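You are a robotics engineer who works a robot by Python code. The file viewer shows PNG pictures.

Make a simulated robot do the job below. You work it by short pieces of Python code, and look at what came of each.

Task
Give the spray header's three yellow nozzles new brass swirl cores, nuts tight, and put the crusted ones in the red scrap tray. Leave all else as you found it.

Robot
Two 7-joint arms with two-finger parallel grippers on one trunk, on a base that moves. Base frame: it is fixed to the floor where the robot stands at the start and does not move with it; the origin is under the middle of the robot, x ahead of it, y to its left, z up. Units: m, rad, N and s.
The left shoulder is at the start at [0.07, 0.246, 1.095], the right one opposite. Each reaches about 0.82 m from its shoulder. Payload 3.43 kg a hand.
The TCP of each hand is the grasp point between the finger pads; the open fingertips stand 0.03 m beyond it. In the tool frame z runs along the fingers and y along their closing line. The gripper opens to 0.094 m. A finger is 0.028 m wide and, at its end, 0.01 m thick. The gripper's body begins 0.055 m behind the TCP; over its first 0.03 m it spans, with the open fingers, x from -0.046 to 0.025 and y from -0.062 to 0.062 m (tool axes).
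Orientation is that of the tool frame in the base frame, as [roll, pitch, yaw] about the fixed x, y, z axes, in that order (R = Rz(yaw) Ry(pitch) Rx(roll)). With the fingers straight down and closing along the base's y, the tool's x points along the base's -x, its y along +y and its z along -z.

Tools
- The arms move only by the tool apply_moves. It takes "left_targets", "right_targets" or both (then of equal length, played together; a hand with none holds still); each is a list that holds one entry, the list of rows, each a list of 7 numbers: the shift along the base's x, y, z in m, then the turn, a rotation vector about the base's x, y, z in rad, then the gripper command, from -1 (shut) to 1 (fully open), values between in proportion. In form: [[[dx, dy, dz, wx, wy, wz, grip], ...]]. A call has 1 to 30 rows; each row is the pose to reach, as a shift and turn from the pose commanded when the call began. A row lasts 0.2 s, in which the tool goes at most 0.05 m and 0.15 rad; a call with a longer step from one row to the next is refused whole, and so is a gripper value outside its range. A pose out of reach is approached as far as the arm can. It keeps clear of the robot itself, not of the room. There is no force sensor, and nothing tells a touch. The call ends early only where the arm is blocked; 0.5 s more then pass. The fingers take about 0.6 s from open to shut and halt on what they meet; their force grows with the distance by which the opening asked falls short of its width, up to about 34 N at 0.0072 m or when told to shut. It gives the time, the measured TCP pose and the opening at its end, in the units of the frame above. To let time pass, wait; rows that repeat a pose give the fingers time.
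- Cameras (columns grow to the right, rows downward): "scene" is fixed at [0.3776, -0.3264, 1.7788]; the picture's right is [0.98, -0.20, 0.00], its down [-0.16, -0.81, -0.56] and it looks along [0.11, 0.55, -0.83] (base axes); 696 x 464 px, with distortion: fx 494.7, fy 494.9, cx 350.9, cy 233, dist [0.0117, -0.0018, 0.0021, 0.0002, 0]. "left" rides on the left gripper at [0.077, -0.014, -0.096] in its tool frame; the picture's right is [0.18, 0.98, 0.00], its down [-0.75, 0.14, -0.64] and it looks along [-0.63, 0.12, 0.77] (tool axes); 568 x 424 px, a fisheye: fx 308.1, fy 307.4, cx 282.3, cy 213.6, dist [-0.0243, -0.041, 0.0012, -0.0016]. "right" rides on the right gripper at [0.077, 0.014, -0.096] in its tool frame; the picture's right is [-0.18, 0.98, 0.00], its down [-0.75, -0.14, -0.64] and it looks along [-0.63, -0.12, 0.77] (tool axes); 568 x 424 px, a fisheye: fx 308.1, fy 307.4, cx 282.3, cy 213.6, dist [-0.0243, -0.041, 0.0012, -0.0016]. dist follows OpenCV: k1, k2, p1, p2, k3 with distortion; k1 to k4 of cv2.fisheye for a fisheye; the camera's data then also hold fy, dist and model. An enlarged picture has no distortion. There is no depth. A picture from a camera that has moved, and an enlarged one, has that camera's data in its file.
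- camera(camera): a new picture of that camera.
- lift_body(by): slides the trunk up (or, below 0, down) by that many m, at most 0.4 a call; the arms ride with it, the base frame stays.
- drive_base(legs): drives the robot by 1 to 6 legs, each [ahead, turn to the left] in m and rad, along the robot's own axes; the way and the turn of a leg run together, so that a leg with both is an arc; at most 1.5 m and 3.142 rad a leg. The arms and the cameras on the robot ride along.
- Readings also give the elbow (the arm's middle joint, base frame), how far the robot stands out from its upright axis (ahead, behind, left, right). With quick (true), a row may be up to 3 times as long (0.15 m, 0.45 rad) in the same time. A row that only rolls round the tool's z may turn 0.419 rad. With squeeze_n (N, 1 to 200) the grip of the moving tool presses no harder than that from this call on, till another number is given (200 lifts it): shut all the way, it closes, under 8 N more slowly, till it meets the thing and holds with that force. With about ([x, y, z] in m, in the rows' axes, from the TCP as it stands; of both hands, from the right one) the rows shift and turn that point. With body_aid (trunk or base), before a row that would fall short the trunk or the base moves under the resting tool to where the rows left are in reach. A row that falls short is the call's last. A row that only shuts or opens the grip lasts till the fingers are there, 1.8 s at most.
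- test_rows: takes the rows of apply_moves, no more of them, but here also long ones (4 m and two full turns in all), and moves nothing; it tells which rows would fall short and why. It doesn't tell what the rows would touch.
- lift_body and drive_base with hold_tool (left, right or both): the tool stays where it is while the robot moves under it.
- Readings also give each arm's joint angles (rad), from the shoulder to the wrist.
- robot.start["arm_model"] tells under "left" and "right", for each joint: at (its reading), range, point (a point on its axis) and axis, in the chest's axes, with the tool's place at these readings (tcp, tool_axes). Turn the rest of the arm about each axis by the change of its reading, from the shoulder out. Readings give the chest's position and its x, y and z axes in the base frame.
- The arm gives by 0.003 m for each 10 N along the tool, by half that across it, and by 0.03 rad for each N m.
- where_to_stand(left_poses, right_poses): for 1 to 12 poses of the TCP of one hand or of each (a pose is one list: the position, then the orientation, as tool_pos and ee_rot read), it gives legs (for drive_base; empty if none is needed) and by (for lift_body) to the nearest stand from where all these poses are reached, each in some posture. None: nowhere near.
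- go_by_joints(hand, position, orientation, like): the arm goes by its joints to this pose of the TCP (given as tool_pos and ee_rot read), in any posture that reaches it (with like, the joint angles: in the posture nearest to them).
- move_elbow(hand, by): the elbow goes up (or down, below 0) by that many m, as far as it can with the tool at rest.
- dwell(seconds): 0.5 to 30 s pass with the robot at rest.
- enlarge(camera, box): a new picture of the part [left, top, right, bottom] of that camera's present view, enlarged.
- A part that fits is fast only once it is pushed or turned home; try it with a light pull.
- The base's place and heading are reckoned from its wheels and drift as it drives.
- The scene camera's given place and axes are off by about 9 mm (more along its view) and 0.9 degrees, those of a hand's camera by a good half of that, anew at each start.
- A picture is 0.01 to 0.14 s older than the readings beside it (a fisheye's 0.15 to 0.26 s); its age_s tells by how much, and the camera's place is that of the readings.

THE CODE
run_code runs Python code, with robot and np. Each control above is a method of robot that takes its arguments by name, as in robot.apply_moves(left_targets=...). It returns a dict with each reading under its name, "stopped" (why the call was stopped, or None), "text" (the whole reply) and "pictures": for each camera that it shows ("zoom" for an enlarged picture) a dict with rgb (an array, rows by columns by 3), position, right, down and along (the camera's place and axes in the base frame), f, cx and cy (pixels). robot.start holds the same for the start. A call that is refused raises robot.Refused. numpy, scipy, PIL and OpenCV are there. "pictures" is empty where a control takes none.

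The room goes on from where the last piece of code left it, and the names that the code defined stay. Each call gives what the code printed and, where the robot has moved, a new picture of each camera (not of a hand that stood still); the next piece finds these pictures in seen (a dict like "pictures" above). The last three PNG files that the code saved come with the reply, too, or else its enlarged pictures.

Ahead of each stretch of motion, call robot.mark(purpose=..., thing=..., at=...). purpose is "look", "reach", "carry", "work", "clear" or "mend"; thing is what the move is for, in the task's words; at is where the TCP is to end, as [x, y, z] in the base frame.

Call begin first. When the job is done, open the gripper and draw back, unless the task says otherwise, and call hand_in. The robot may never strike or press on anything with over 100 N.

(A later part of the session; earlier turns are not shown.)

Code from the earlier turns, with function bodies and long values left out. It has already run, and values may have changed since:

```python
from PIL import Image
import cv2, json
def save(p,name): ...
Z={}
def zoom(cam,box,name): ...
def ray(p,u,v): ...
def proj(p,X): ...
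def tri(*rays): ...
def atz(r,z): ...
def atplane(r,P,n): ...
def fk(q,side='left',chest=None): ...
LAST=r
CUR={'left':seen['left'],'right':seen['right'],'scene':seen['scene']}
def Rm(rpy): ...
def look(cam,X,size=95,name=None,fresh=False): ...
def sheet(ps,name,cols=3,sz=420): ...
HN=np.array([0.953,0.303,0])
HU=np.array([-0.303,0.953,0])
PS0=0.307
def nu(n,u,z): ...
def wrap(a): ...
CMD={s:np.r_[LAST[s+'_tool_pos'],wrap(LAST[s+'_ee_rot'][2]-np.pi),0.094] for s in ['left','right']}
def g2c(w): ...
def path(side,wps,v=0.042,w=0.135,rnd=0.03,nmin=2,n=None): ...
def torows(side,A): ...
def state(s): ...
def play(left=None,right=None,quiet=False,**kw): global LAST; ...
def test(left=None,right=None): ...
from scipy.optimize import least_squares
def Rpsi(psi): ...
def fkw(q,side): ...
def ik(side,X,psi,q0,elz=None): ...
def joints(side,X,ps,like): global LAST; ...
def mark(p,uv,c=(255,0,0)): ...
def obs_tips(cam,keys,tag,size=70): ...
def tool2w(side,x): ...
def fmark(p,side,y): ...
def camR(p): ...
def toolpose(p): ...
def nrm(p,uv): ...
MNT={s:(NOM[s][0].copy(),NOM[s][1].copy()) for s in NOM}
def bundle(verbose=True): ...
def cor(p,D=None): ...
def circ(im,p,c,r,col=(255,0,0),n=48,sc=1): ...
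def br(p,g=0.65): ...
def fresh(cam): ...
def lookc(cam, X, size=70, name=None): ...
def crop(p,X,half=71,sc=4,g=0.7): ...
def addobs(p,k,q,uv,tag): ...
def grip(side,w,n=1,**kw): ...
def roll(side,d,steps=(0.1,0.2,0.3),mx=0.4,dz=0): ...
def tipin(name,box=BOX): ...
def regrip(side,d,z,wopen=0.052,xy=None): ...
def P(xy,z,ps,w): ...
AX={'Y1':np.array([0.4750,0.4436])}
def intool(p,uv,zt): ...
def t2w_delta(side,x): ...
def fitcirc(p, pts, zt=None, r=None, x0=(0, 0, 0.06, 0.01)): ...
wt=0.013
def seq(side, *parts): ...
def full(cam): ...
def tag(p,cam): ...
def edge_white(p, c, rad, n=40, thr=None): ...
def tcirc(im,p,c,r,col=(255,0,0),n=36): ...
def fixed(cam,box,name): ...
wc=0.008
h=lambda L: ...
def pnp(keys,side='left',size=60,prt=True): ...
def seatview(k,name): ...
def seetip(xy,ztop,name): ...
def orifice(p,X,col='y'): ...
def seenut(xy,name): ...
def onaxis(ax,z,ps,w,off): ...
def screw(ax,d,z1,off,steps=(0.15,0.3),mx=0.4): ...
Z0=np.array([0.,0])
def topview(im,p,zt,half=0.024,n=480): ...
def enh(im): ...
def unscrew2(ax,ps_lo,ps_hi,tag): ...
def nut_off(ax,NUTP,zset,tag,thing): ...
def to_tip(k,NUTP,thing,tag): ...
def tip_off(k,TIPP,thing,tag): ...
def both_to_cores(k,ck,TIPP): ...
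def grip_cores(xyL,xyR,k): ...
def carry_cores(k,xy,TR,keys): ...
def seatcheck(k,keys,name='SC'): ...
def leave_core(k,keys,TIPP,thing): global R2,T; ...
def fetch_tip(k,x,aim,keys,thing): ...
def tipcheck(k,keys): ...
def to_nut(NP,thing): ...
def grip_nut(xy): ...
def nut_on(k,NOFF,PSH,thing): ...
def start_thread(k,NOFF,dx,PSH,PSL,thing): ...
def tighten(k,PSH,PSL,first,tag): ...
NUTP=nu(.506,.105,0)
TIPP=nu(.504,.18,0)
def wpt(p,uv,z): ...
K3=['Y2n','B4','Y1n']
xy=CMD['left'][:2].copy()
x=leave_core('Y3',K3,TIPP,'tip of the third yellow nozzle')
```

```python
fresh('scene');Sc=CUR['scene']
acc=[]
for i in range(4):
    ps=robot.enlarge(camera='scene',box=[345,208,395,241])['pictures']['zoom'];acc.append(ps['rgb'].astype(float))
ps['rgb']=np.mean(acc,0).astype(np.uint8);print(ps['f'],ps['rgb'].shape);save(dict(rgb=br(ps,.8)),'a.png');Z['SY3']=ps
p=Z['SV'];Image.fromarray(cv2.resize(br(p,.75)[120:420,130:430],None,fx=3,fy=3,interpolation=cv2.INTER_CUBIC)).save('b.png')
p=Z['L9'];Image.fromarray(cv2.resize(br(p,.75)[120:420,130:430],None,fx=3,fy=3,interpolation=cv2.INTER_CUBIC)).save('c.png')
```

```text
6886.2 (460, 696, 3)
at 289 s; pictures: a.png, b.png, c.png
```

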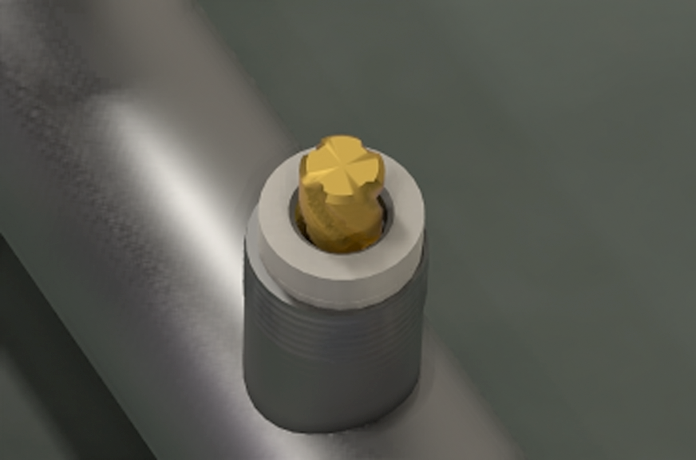

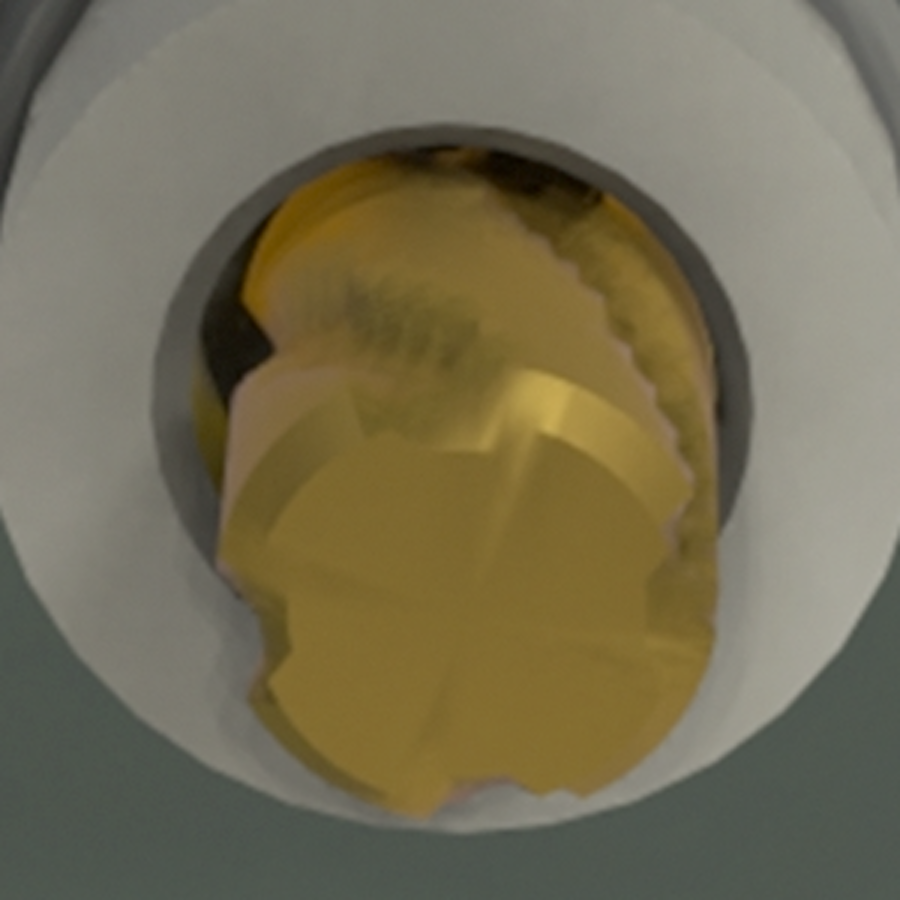

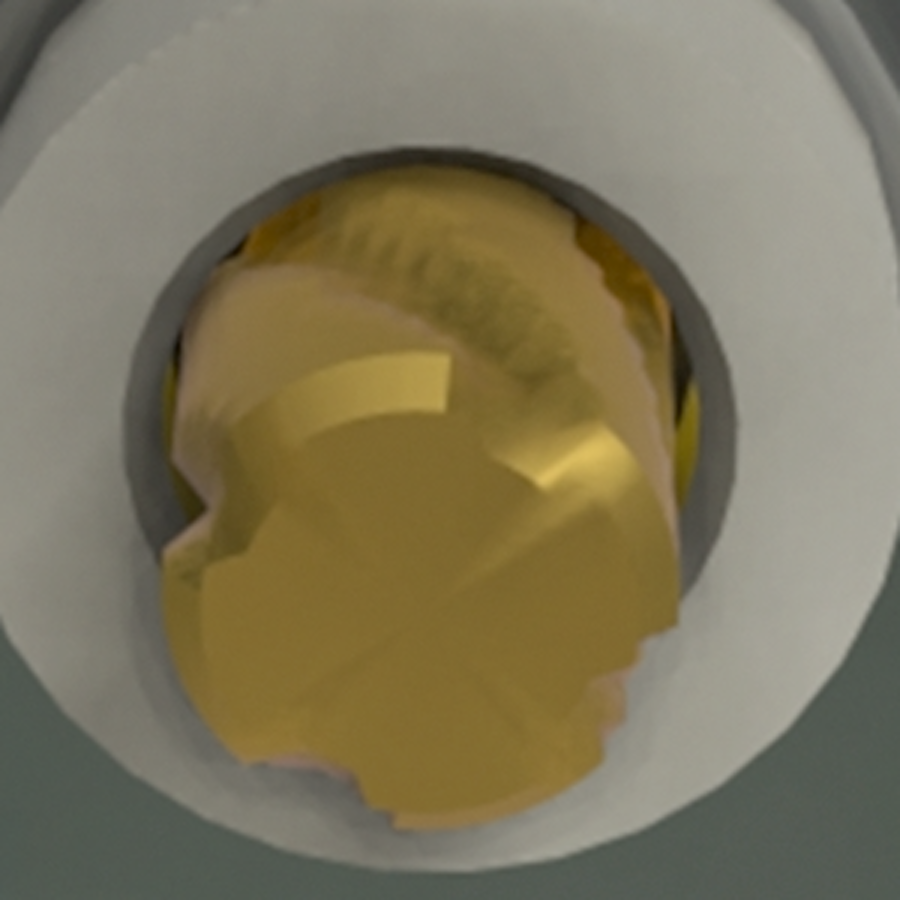

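```python
def fit_world(q,pts,z):
    Q=np.array([atz(ray(q,*uv),z) for uv in pts])
    s=least_squares(lambda x:np.linalg.norm(Q[:,:2]-x[:2],axis=1)-x[2],np.r_[Q[:,:2].mean(0),.01],x_scale=1e-3);return np.r_[s.x[:2],z],s.x[2]
q=cor(Z['SV']);zf=0.9281
c1,r1_=fit_world(q,[(130+a/3,120+b/3) for a,b in [(152,400),(752,400),(450,123),(235,208),(660,196),(190,535),(730,520)]],zf)
o1,d1=ray(q,130+468/3,120+622/3)
c2,r2_=fit_world(Z['SY3'],[(260,213),(424,213),(342,280),(283,260),(401,260),(285,165),(400,165)],zf)
o2,d2=ray(Z['SY3'],341,165.5)
X,res=tri((o1-c1,d1),(o2-c2,d2));print('radii',r1_,r2_,'core top from flange centre',X*1000,res)
q=cor(Z['L9']);c1,r=fit_world(q,[(130+a/3,120+b/3) for a,b in [(123,430),(738,430),(430,146),(210,228),(645,218),(150,545),(700,575)]],zf)
o1,d1=ray(q,130+422/3,120+618/3);print('first core if 10 mm proud',atz((o1-c1,d1),.010)*1000,r)
q=cor(Z['SV']);c1,r1_=fit_world(q,[(130+a/3,120+b/3) for a,b in [(152,400),(752,400),(450,123),(235,208),(660,196),(190,535),(730,520)]],zf)
o1,d1=ray(q,130+468/3,120+622/3);print('third core if 10 mm proud',atz((o1-c1,d1),.010)*1000)
```

```text
radii 0.008043555602692112 0.012418512555066506 core top from flange centre [-0.3508  0.4359 11.9213] [0.0002, 0.0002]
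first core if 10 mm proud [ 0.1765 -0.0686 10.    ] 0.008118980440432532
third core if 10 mm proud [ 0.6834  0.9534 10.    ]
at 289 s; pictures: none, as the robot has not moved
```

```python
import glob,os
fs=sorted(glob.glob('*zoom*.png'));sc=[f for f in fs if Image.open(f).size==(696,460)];print(len(fs),sc)
ims=[np.array(Image.open(f).convert('RGB')) for f in sc]
Image.fromarray(np.vstack([np.hstack([cv2.putText(cv2.resize(ims[min(j,len(ims)-1)],(232,153)),sc[min(j,len(ims)-1)][:3],(5,20),0,.7,(255,0,0),2) for j in range(i,i+6)]) for i in range(0,len(ims),6)])).save('a.png')
print(Image.open(sc[-1]).info.keys())
```

```text
0 []
Traceback (most recent call last):
  File "code99", line 5, in <module>
    Image.fromarray(np.vstack([np.hstack([cv2.putText(cv2.resize(ims[min(j,len(ims)-1)],(232,153)),sc[min(j,len(ims)-1)][:3],(5,20),0,.7,(255,0,0),2) for j in range(i,i+6)]) for i in range(0,len(ims),6)])).save('a.png')
                    ~~~~~~~~~^^^^^^^^^^^^^^^^^^^^^^^^^^^^^^^^^^^^^^^^^^^^^^^^^^^^^^^^^^^^^^^^^^^^^^^^^^^^^^^^^^^^^^^^^^^^^^^^^^^^^^^^^^^^^^^^^^^^^^^^^^^^^^^^^^^^^^^^^^^^^^^^^^^^^^^^^^^^^^^^^^^^^^^^^^^^^^^
ValueError: need at least one array to concatenate
at 289 s; pictures: none, as the robot has not moved
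```

```python
p=Z['PO'];im=p['rgb'][120:420,125:425].astype(float);im=np.clip((im-20)*2.6,0,255).astype(np.uint8)
Image.fromarray(cv2.resize(im,None,fx=3,fy=3,interpolation=cv2.INTER_CUBIC)).save('a.png')
p=Z['R6Y1'];im=p['rgb'][140:440,140:440].astype(float);im=np.clip((im-20)*2.6,0,255).astype(np.uint8)
Image.fromarray(cv2.resize(im,None,fx=3,fy=3,interpolation=cv2.INTER_CUBIC)).save('b.png')
```

```text
at 289 s; pictures: a.png, b.png
```

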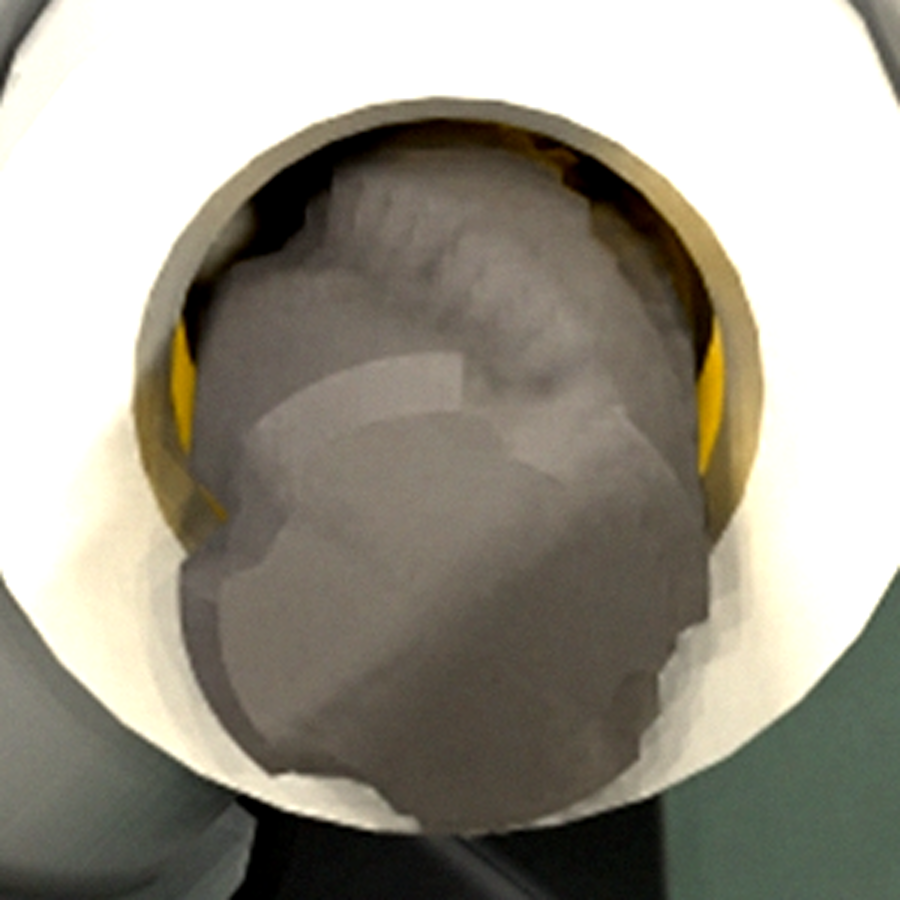

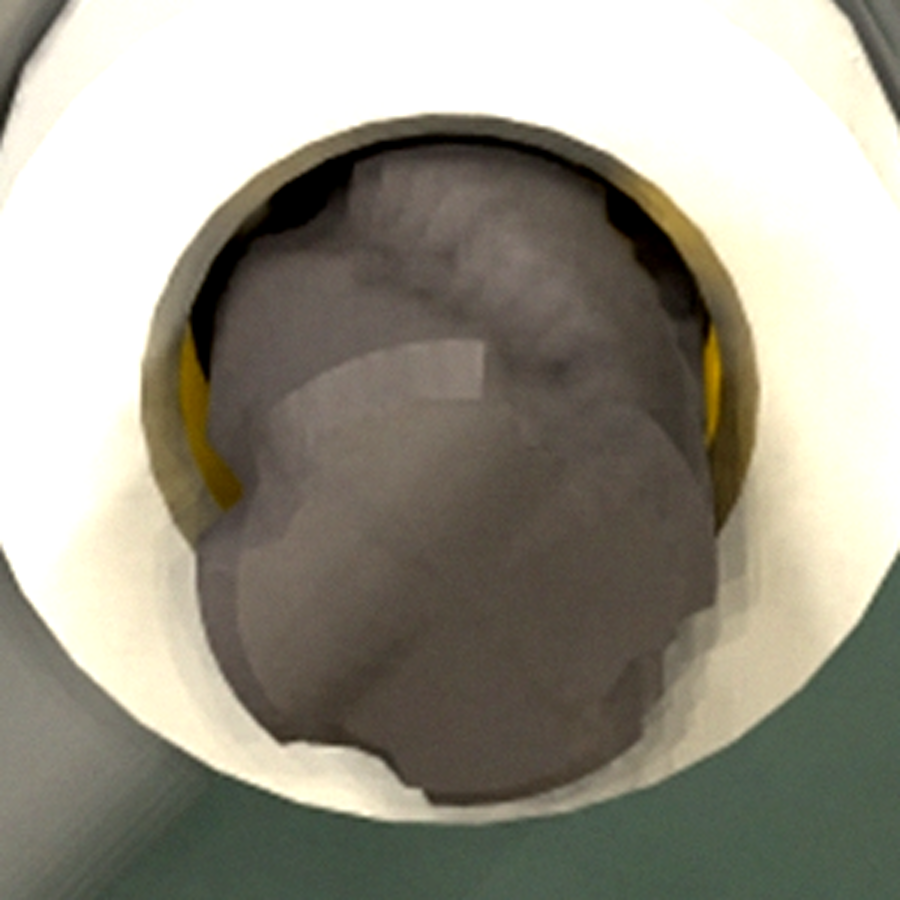

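```python
xt,c=fetch_tip('Y3',x,np.array([0.5392,0.2540]),K3,'tip of the third yellow nozzle')
```

```text
left t 290.8 cmd [0.4253 0.3239 0.8555 0.307  0.013 ] err [-0.0002  0.0013 -0.0016 -0.0004  0.0049] w 0.0179 rp [0.0026 0.003 ] q [ 2.203  0.152  0.894  2.014 -0.845 -1.016  1.745]
TG orifice [293.3661 302.0107] on-axis tool [-0.0072 -0.0423 12.8334]
tip in hand [ 0.2662 -0.0889 12.4192]
left t 293.3 cmd [0.5394 0.2542 0.9775 0.307  0.013 ] err [ 0.0013  0.0007 -0.0008 -0.0024  0.0049] w 0.0179 rp [-0.0006  0.    ] q [ 2.197 -0.084  1.072  1.375 -0.374 -1.492  1.602]
pnp ['Y2n', 'B4', 'Y1n'] [0.5413 0.2538 0.9776] -cmd [ 1.8303 -0.3312  0.0749] adj [-0.2222 -0.4456  1.0991  0.1411  0.0801  0.1162] cost 1.6
seat in tool [-0.0453 -0.5265 49.4479]
TH2 orifice [293.3621 302.4551] on-axis tool [-0.0071 -0.0419 12.7301]
at 293 s; pictures: scene, left, a.png
```

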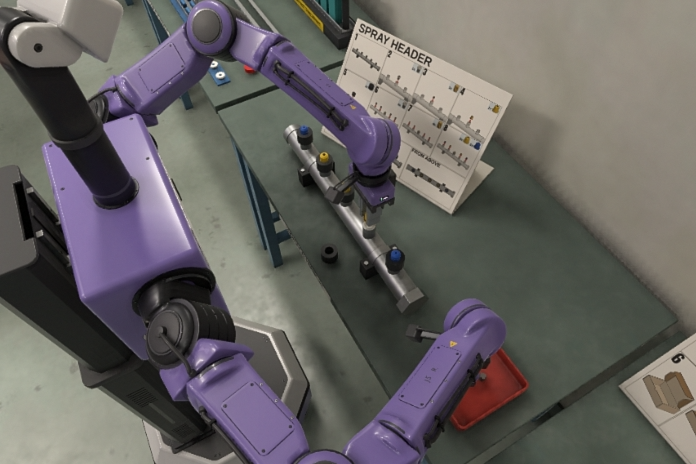

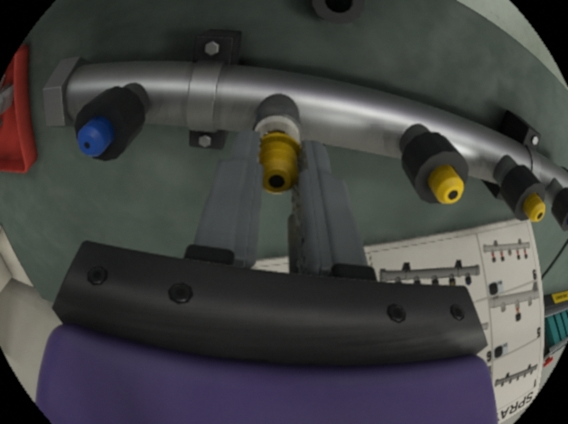

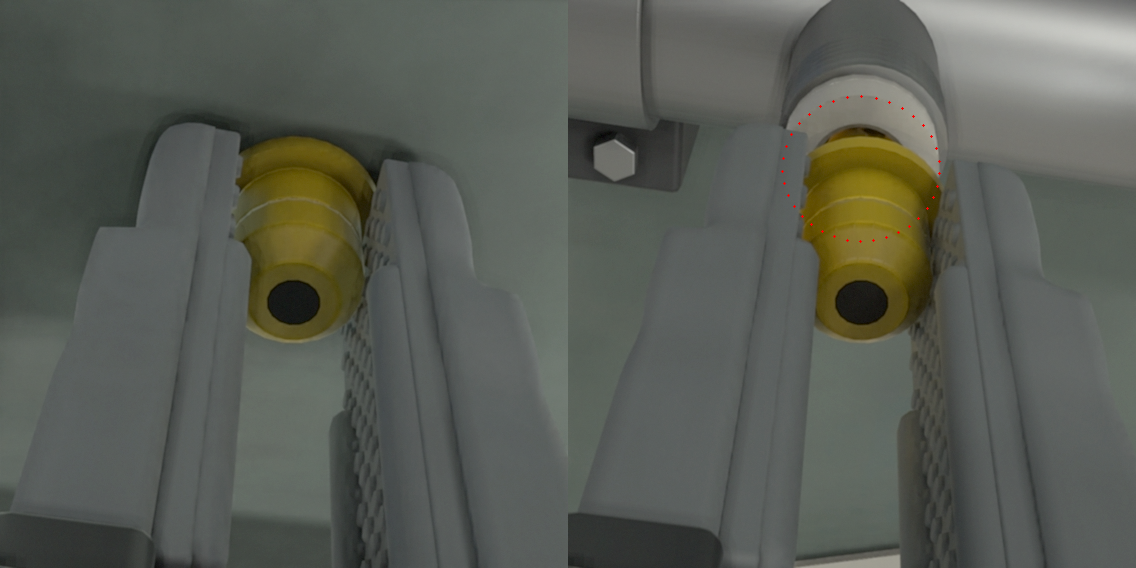

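```python
xy=CMD['left'][:2].copy()
robot.mark(purpose='work',thing='tip onto the third yellow nozzle',at=[xy[0],xy[1],0.962])
play(left=[P(xy,z,PS0,wt) for z in (0.9748,0.972,0.969,0.966,0.9635,0.961)])
c=tipcheck('Y3',K3)
sheet([br(Z['v1']),br(Z['TH2'])],'a.png',2,568)
```

```text
left t 294.8 cmd [0.5394 0.2542 0.961  0.307  0.013 ] err [ 0.0007  0.0009  0.0022 -0.0024  0.0049] w 0.0179 rp [-0.0006  0.    ] q [ 2.164 -0.086  1.07   1.382 -0.417 -1.468  1.609]
pnp ['Y2n', 'B4', 'Y1n'] [0.5413 0.2539 0.9631] -cmd [ 1.866  -0.2753  2.0537] adj [ 0.8291  0.5791  0.2961  0.4455  0.1165 -0.0324] cost 1.34
seat in tool [ 0.008  -0.5543 34.9269]
TH2 orifice [293.3814 302.492 ] on-axis tool [-0.0067 -0.0393 12.7216]
at 295 s; pictures: scene, left, a.png
```

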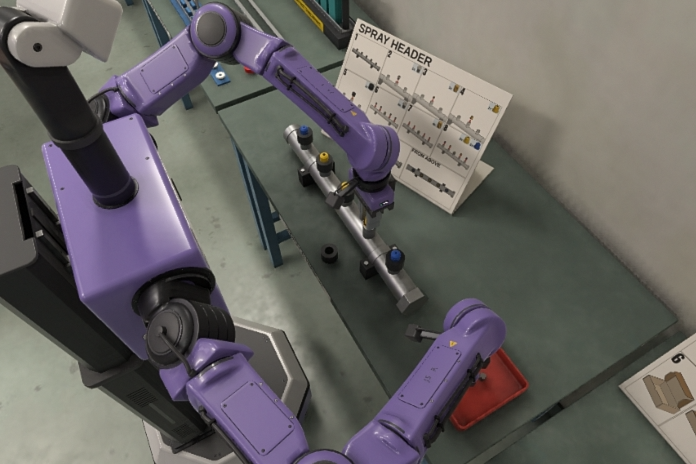

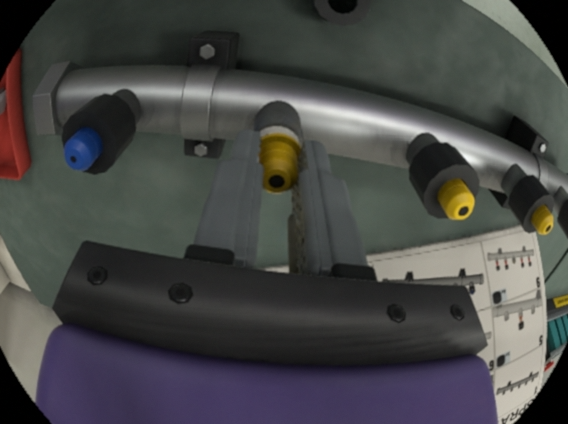

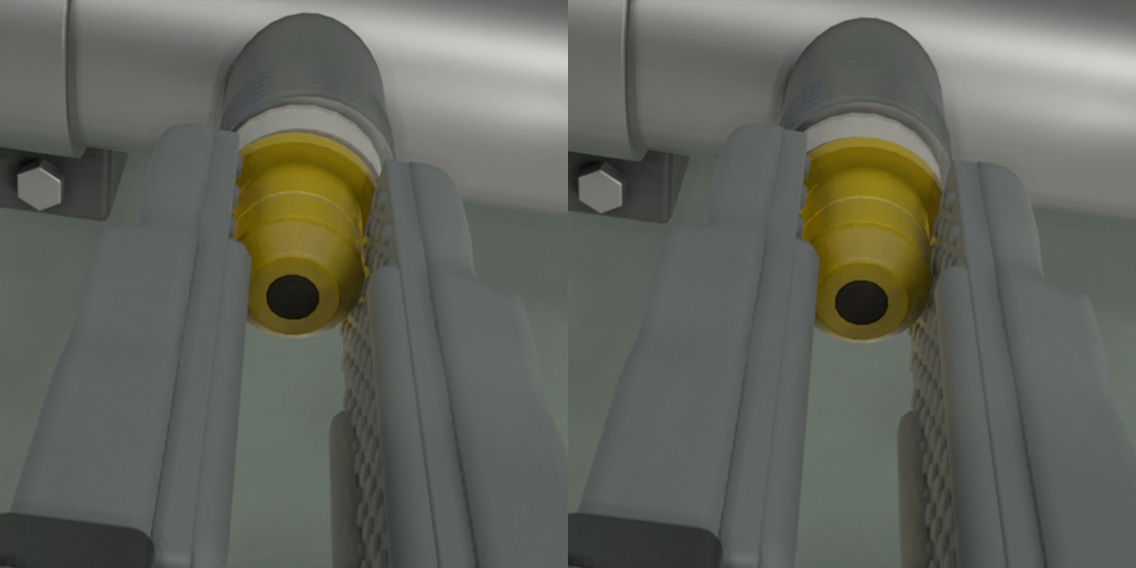

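```python
AX['Y3']=np.array([0.5403,0.2538])
NP=NUTP+0.0003*HN+0.0005*HU
p=to_nut(NP,'nut of the third yellow nozzle')
```

```text
left t 297.2 cmd [0.4505 0.254  0.884  0.307  0.058 ] err [ 0.0026 -0.0012  0.0004 -0.0004  0.0001] w 0.0581 rp [-0.0056 -0.002 ] q [ 2.203 -0.047  1.     1.785 -0.637 -1.129  1.745]
[0.4529 0.2522 0.8837]
at 297 s; pictures: scene, left, a.png
```

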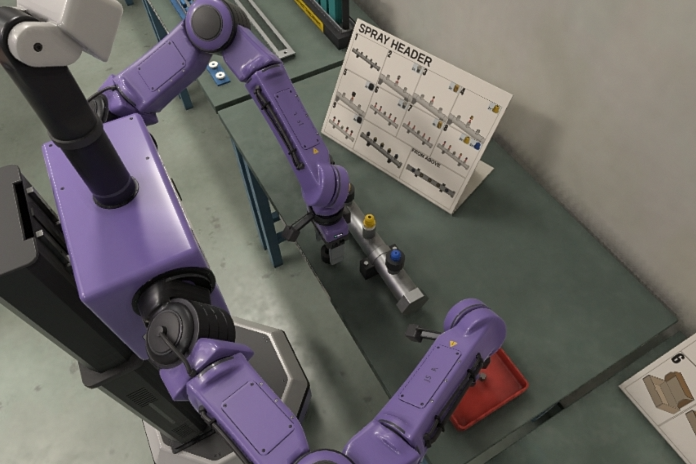

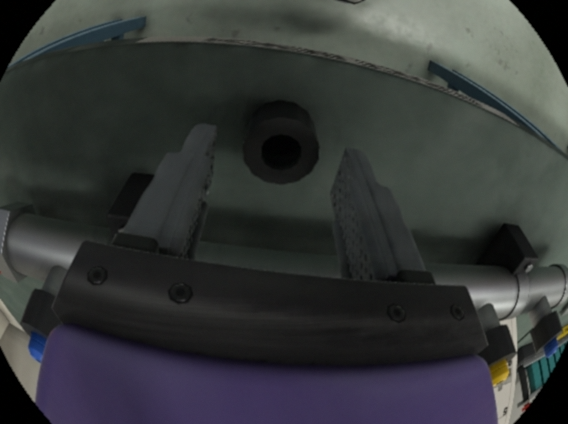

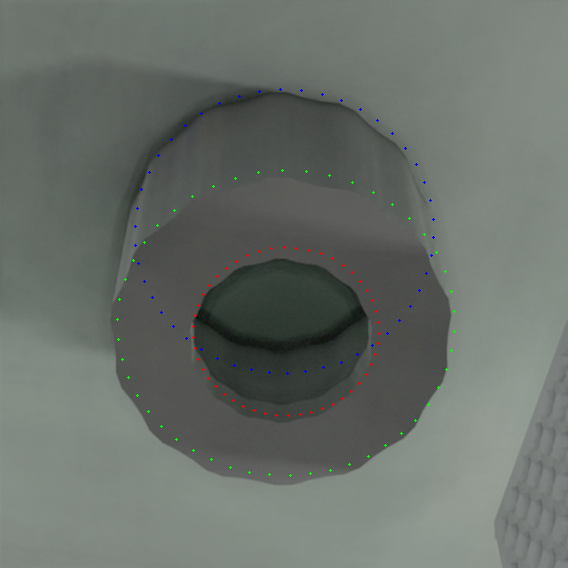

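```python
xy=CMD['left'][:2]+t2w_delta('left',[0.0001,0.0008]);grip_nut(xy)
```

```text
left t 299.5 cmd [0.4502 0.2547 0.8555 0.307  0.    ] err [0.0002 0.0011 0.001  0.0016 0.0362] w 0.0362 rp [-0.0006  0.003 ] q [ 2.155 -0.07   0.96   1.791 -0.717 -1.059  1.758]
[0.4517 0.2551 0.8562]
at 300 s; pictures: scene, left, a.png
```

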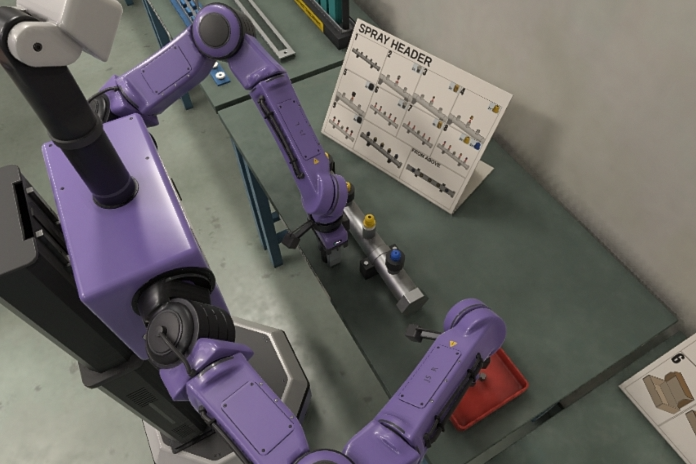

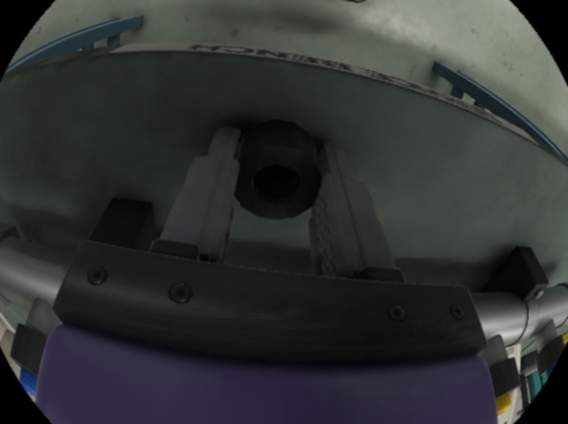

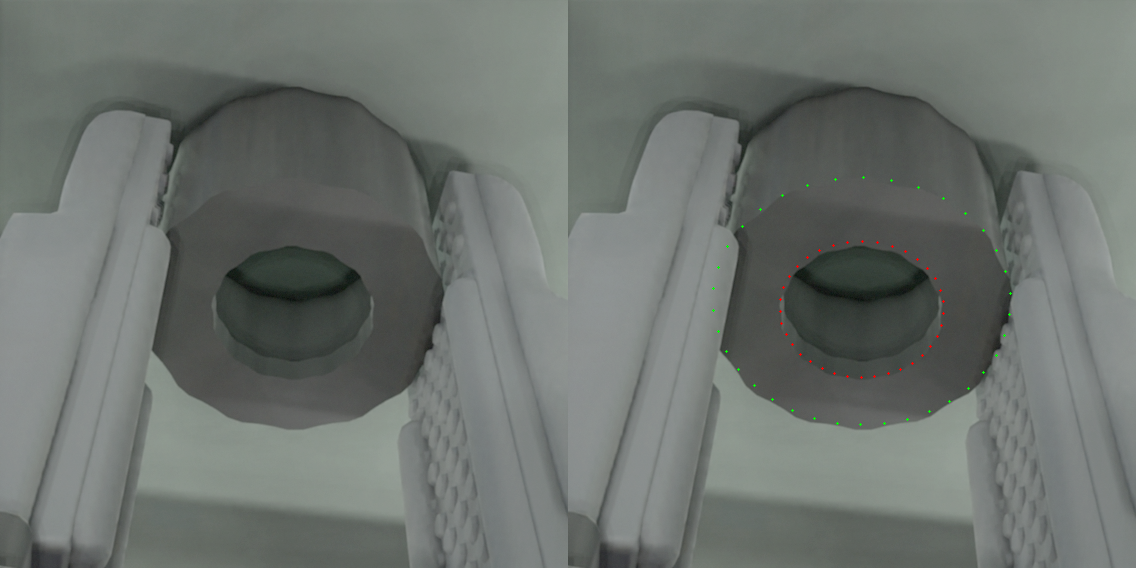

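```python
NOFF=np.array([-0.0005,0.0])
x=nut_on('Y3',NOFF,1.85,'nut of the third yellow nozzle')
```

```text
19 every row is in reach
left t 303.7 cmd [0.5404 0.2533 0.969  1.85   0.    ] err [ 0.0002  0.0009 -0.0012 -0.0014  0.0362] w 0.0362 rp [0.0016 0.002 ] q [ 2.423 -0.271  0.782  1.372 -0.009 -1.297  2.847]
NA orifice [299.0064 272.1913] on-axis tool [ 0.1154  0.6415 20.0812]
[0.5416 0.2537 0.9687] tip in tool [ 1.1588  0.4538 18.3934]
at 304 s; pictures: scene, left, a.png
```

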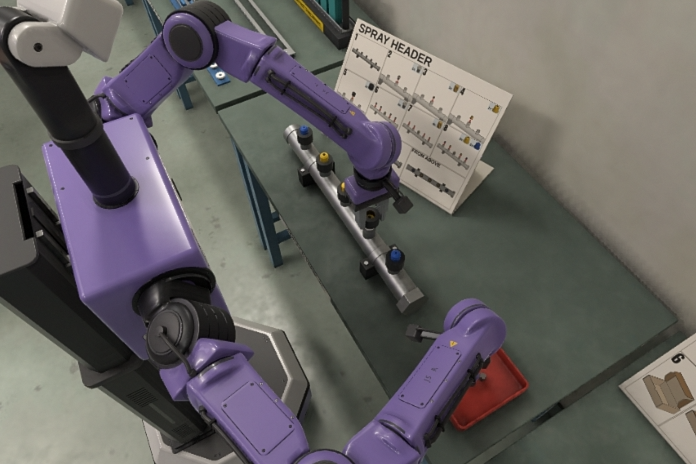

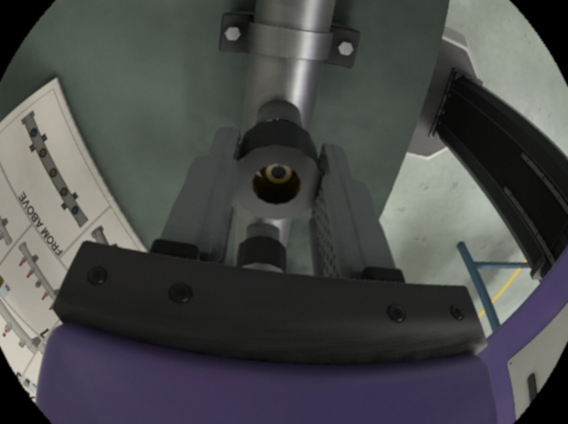

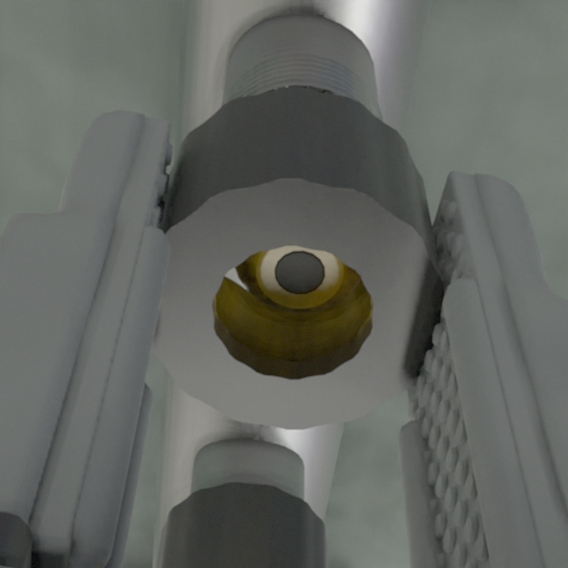

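```python
xy=CMD['left'][:2]+t2w_delta('left',[.0009,.0002])
play(left=[P(xy,0.968,1.85,0),P(xy,0.9665,1.85,0)])
p1=tipin('NA');uv=orifice(p1,tool2w('left',[0,0,.016]));z=(toolpose(p1)[0][2]+CMD['left'][2]+.0003)/2
x=intool(p1,uv,z-.9505);print(toolpose(p1)[0],'tip in tool',x*1000)
if np.linalg.norm(x[:2]-NOFF)<0.0011:
    start_thread('Y3',NOFF,(x[:2]-NOFF)*0.4,1.85,-4.7,'nut of the third yellow nozzle')
```

```text
left t 304.5 cmd [0.5405 0.2524 0.9665 1.85   0.    ] err [ 0.0001  0.0009  0.0009 -0.0014  0.0362] w 0.0362 rp [0.0016 0.002 ] q [ 2.419 -0.276  0.78   1.372 -0.01  -1.292  2.847]
NA orifice [295.3296 292.3325] on-axis tool [ 0.0331  0.1909 15.1228]
[0.541  0.2524 0.9679] tip in tool [-1.0946  0.3865 16.8677]
left t 305.7 cmd [0.5403 0.2526 0.95   1.85   0.    ] err [-0.0006  0.001   0.     -0.0014  0.0362] w 0.0362 rp [0.0016 0.002 ] q [ 2.384 -0.274  0.78   1.384 -0.058 -1.257  2.852]
S0 orifice [293.5389 343.0593] on-axis tool [0.0112 0.0653 3.7913]
[0.5407 0.2535 0.9499]
left t 309.9 cmd [ 0.5403  0.2533  0.9472 -4.7     0.    ] err [-0.0001  0.0013  0.0018 -0.0006  0.0362] w 0.0362 rp [-0.0006  0.004 ] q [ 1.326 -0.045  1.967  1.382 -0.942 -2.47  -2.723]
S1 orifice [291.0509 368.2709] on-axis tool [-0.0302 -0.1793 -1.3126]
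[0.5407 0.2536 0.949 ]
at 310 s; pictures: scene, left, a.png
```

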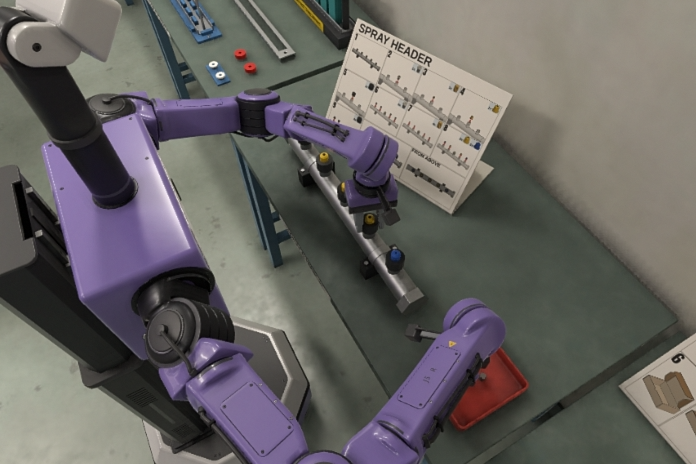

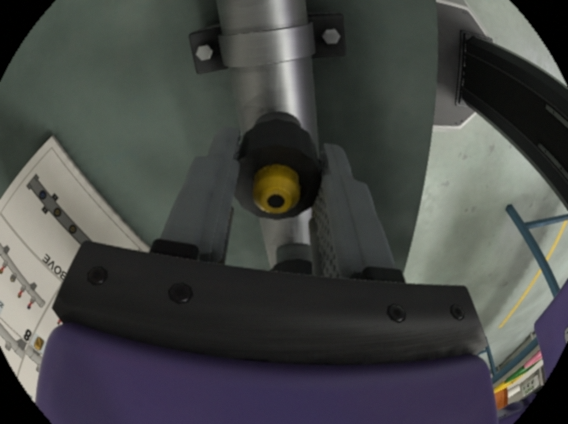

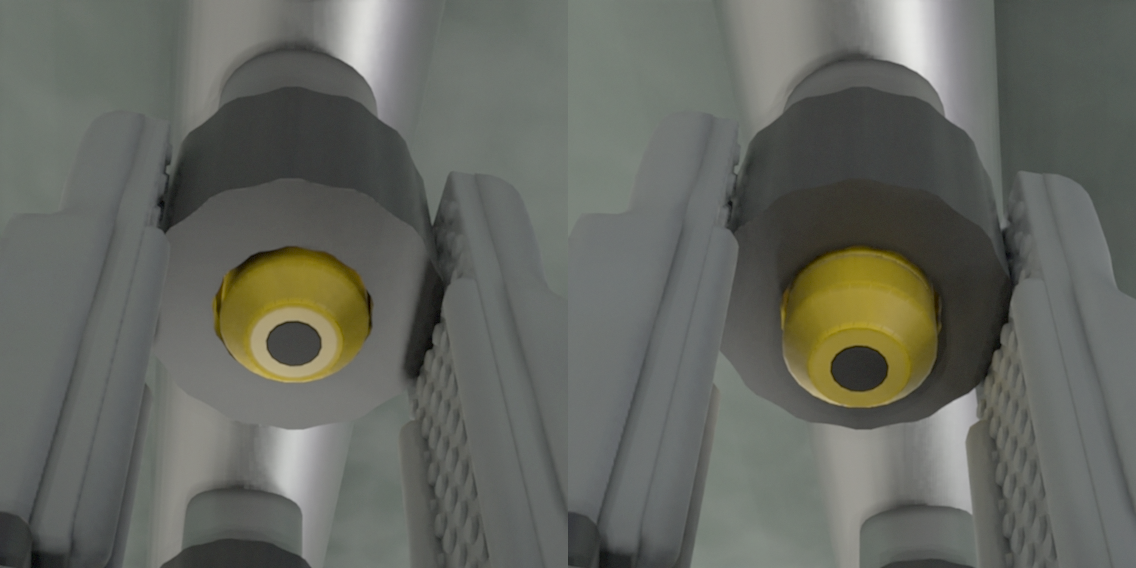

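```python
ax=AX['Y3'];PSH,PSL=1.87,-4.87
play(left=regrip('left',PSH-CMD['left'][3],0.9477,xy=ax));p0=tipin('T30')
a=screw(ax,PSL-PSH,0.9455,Z0,steps=(0.2,));t=test(left=a);print(t)
assert t.startswith('every')
play(left=a);p1=tipin('T31')
drop=p0['tipz'][2]-p1['tipz'][2];print('drop',drop)
assert not LAST['stopped'] and 0.0014<drop<0.003
play(left=regrip('left',PSH-CMD['left'][3],0.9454,xy=ax));p2=tipin('T32');w0=LAST['left_gripper_width']
a=screw(ax,-5.4,0.9438,Z0,steps=(0.2,))
b=np.array([a[-1]+[0,0,-0.00004*i,-0.15*i,0] for i in range(1,6)])
play(left=np.vstack([a,b]));p3=tipin('T33');print('lag',state('left')[3]-CMD['left'][3],w0,LAST['left_gripper_width'])
def lobes(ps):
    tv=[enh(topview(br(p,.6),p,0.008)) for p in ps]
    for t in tv: cv2.line(t,(240,0),(240,30),(255,0,0),1)
    sheet(tv+[br(p,.6) for p in ps],'a.png',len(ps),480)
lobes([p2,p3])
```

```text
left t 315.3 cmd [0.5403 0.2538 0.9477 1.87   0.    ] err [0.0007 0.0004 0.0001 0.0006 0.0369] w 0.0369 rp [-0.0026  0.002 ] q [ 2.372 -0.267  0.787  1.382 -0.072 -1.257  2.88 ]
T30 orifice [291.3633 375.4898] on-axis tool [-0.0215 -0.127  -2.7113]
every row is in reach
left t 319.5 cmd [ 0.5403  0.2538  0.9455 -4.87    0.    ] err [ 0.      0.0004  0.0005 -0.0026  0.0369] w 0.0369 rp [-0.0056  0.002 ] q [ 1.283 -0.059  2.004  1.384 -0.956 -2.524 -2.868]
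T31 orifice [290.0189 386.999 ] on-axis tool [-0.043  -0.2575 -4.8978]
drop 0.0021864548974300374
left t 324.8 cmd [0.5403 0.2538 0.9454 1.87   0.    ] err [ 0.      0.0012 -0.0009 -0.0014  0.0374] w 0.0374 rp [-0.0046 -0.001 ] q [ 2.363 -0.264  0.789  1.386 -0.086 -1.248  2.883]
T32 orifice [291.6694 388.9943] on-axis tool [-0.0108 -0.0636 -5.2633]
left t 329.2 cmd [ 0.5403  0.2538  0.9436 -4.28    0.    ] err [0.0004 0.0002 0.     0.0214 0.0363] w 0.0363 rp [ 0.0006 -0.004 ] q [ 1.372 -0.016  1.895  1.391 -0.963 -2.34  -2.358]
T33 orifice [290.4042 401.043 ] on-axis tool [-0.0307 -0.1827 -7.4759]
lag 0.02140734641020714 0.0374 0.0363
at 329 s; pictures: scene, left, a.png
```

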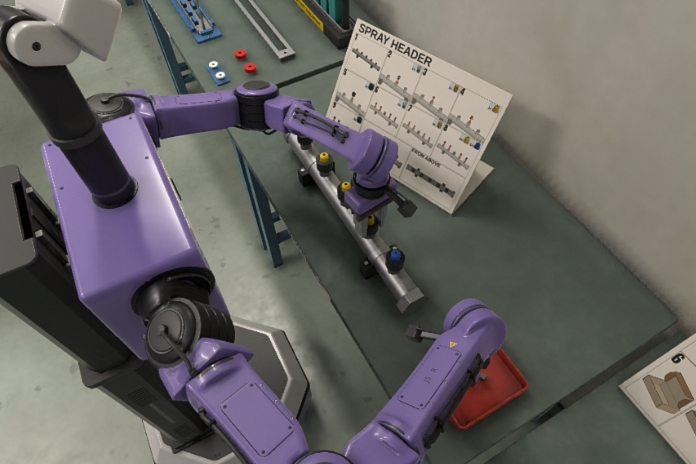

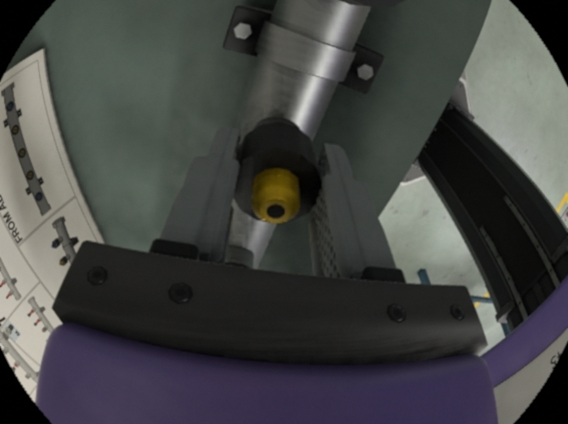

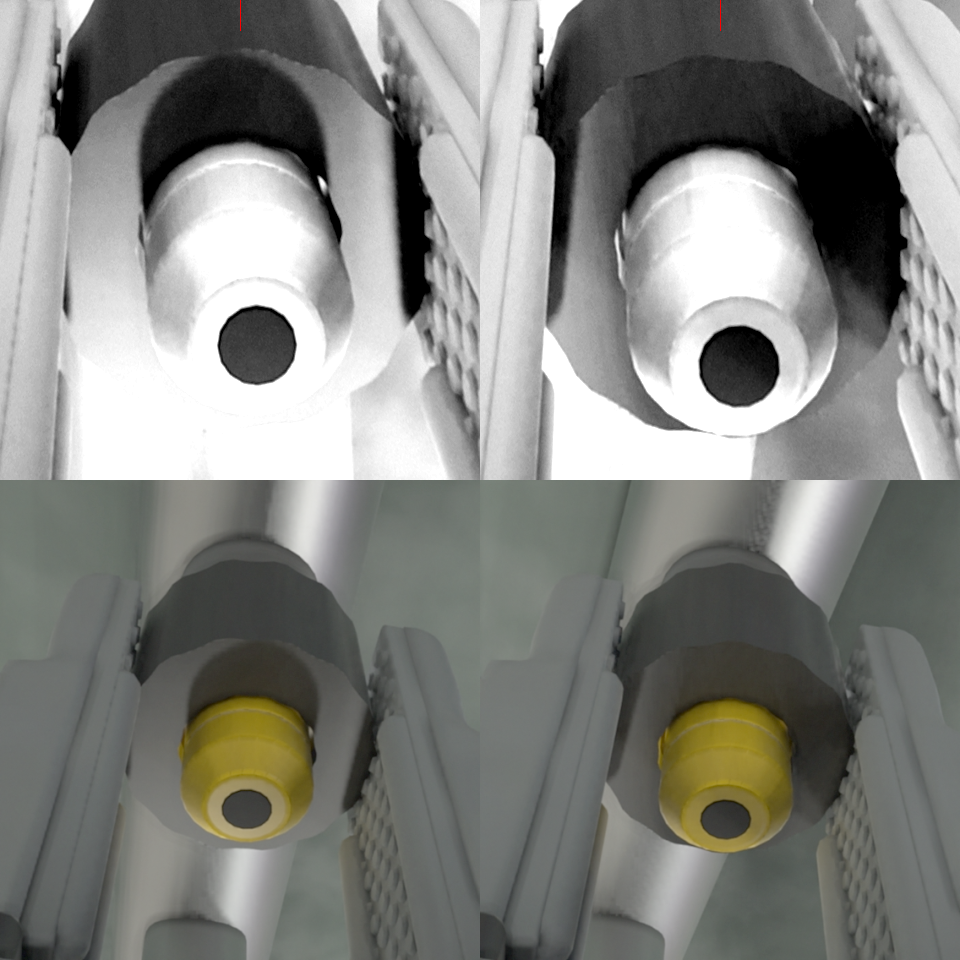

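```python
play(left=screw(ax,-0.25,CMD['left'][2],Z0,steps=(0.125,0.125)));p4=tipin('T34');print('lag',state('left')[3]-CMD['left'][3],LAST['left_gripper_width'])
lobes([p3,p4])
```

```text
left t 330.0 cmd [ 0.5403  0.2538  0.9436 -4.53    0.    ] err [-0.0008  0.0008  0.0011  0.0134  0.0375] w 0.0375 rp [-0.0026 -0.003 ] q [ 1.337 -0.024  1.937  1.395 -0.963 -2.405 -2.581]
T34 orifice [290.8664 390.4192] on-axis tool [-0.0257 -0.1527 -5.5307]
lag 0.013407346410207133 0.0375
at 330 s; pictures: scene, left, a.png
```

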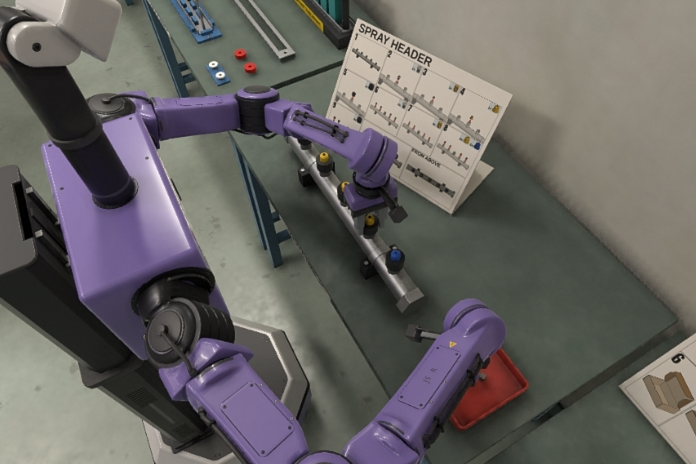

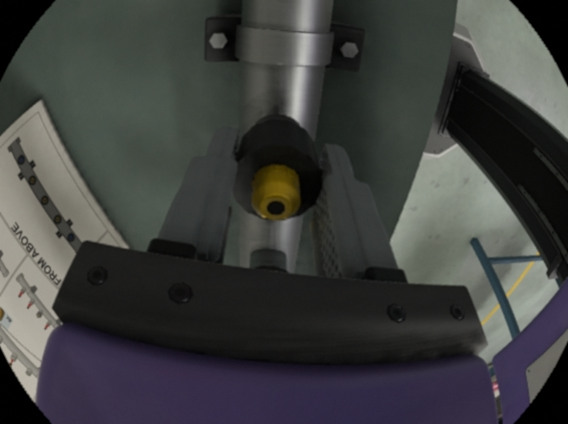

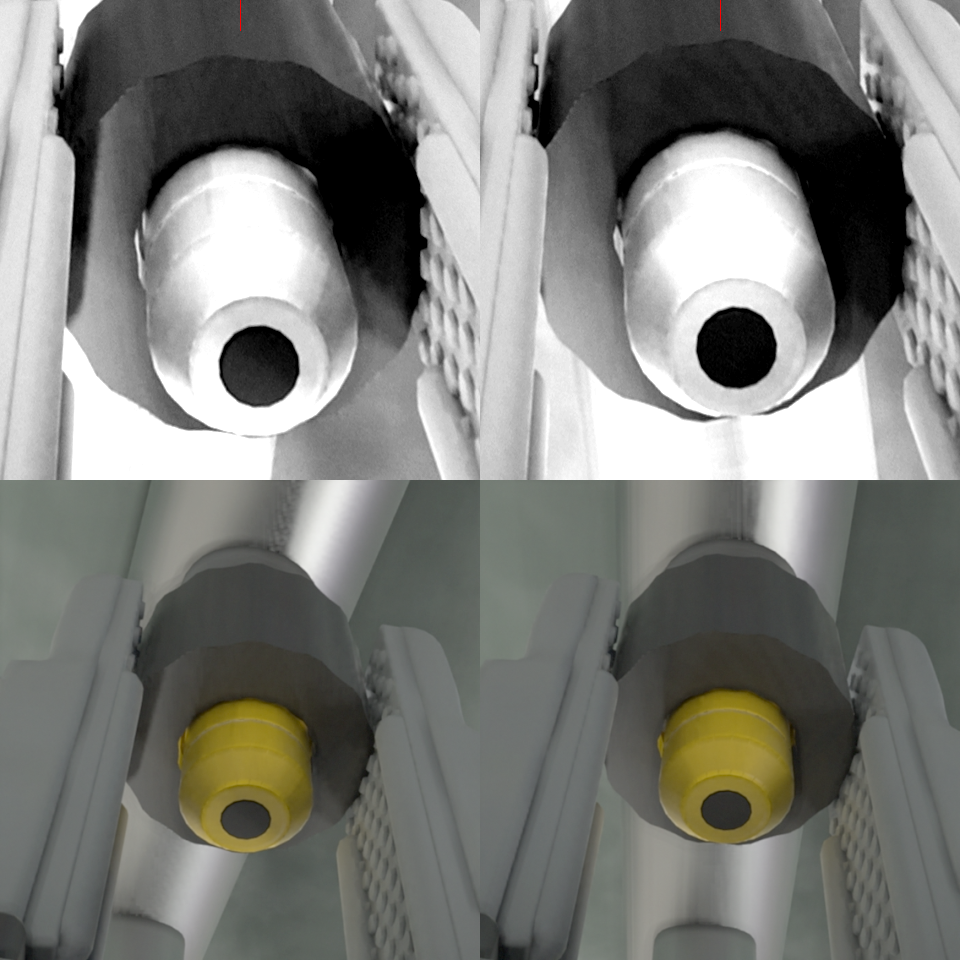

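```python
def polar(p,zt,c=(0,0),r0=.0160,r1=.0220,nr=121,a0=-62,a1=62,na=497):
    s='left';th=np.radians(np.linspace(a0,a1,na));rr=np.linspace(r0,r1,nr);TH,RR=np.meshgrid(th,rr)
    Q=np.stack([c[0]+RR*np.cos(TH),c[1]+RR*np.sin(TH),np.full_like(RR,zt)],-1)-MNT[s][0];v=Q@MNT[s][1]
    g=cv2.GaussianBlur(p['rgb'].astype(np.float32).mean(2),(0,0),0.8)
    return cv2.remap(g,(p['cx']+p['f']*v[...,0]/v[...,2]).astype(np.float32),(p['cy']+p['f']*v[...,1]/v[...,2]).astype(np.float32),cv2.INTER_CUBIC),th,rr
def centre(p,zt=.008):
    uv=orifice(p,p['tp']+Rm(p['tr'])@[0,0,-.006]);return intool(p,uv,zt-.015)[:2]
rows=[]
for k in ['T32','T33','T34','T22','T23','T24']:
    p=Z[k];c=centre(p);out=[]
    for zt in (.008,.033):
        g,th,rr=polar(p,zt,c);g=np.log(g+5);g=(g-g.mean(0));g=np.clip(128+g*(260 if zt<.01 else 120),0,255).astype(np.uint8)[::-1]
        g=cv2.cvtColor(cv2.resize(g,(744,200)),cv2.COLOR_GRAY2RGB)
        for a in range(-60,61,10): cv2.line(g,(int((a+62)*6),0),(int((a+62)*6),14 if a else 30),(255,0,0),1)
        out.append(cv2.putText(g,k,(5,190),0,.7,(255,255,0),2))
    rows.append(np.hstack(out))
Image.fromarray(np.vstack(rows)).save('a.png')
```

```text
at 330 s; pictures: a.png
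```

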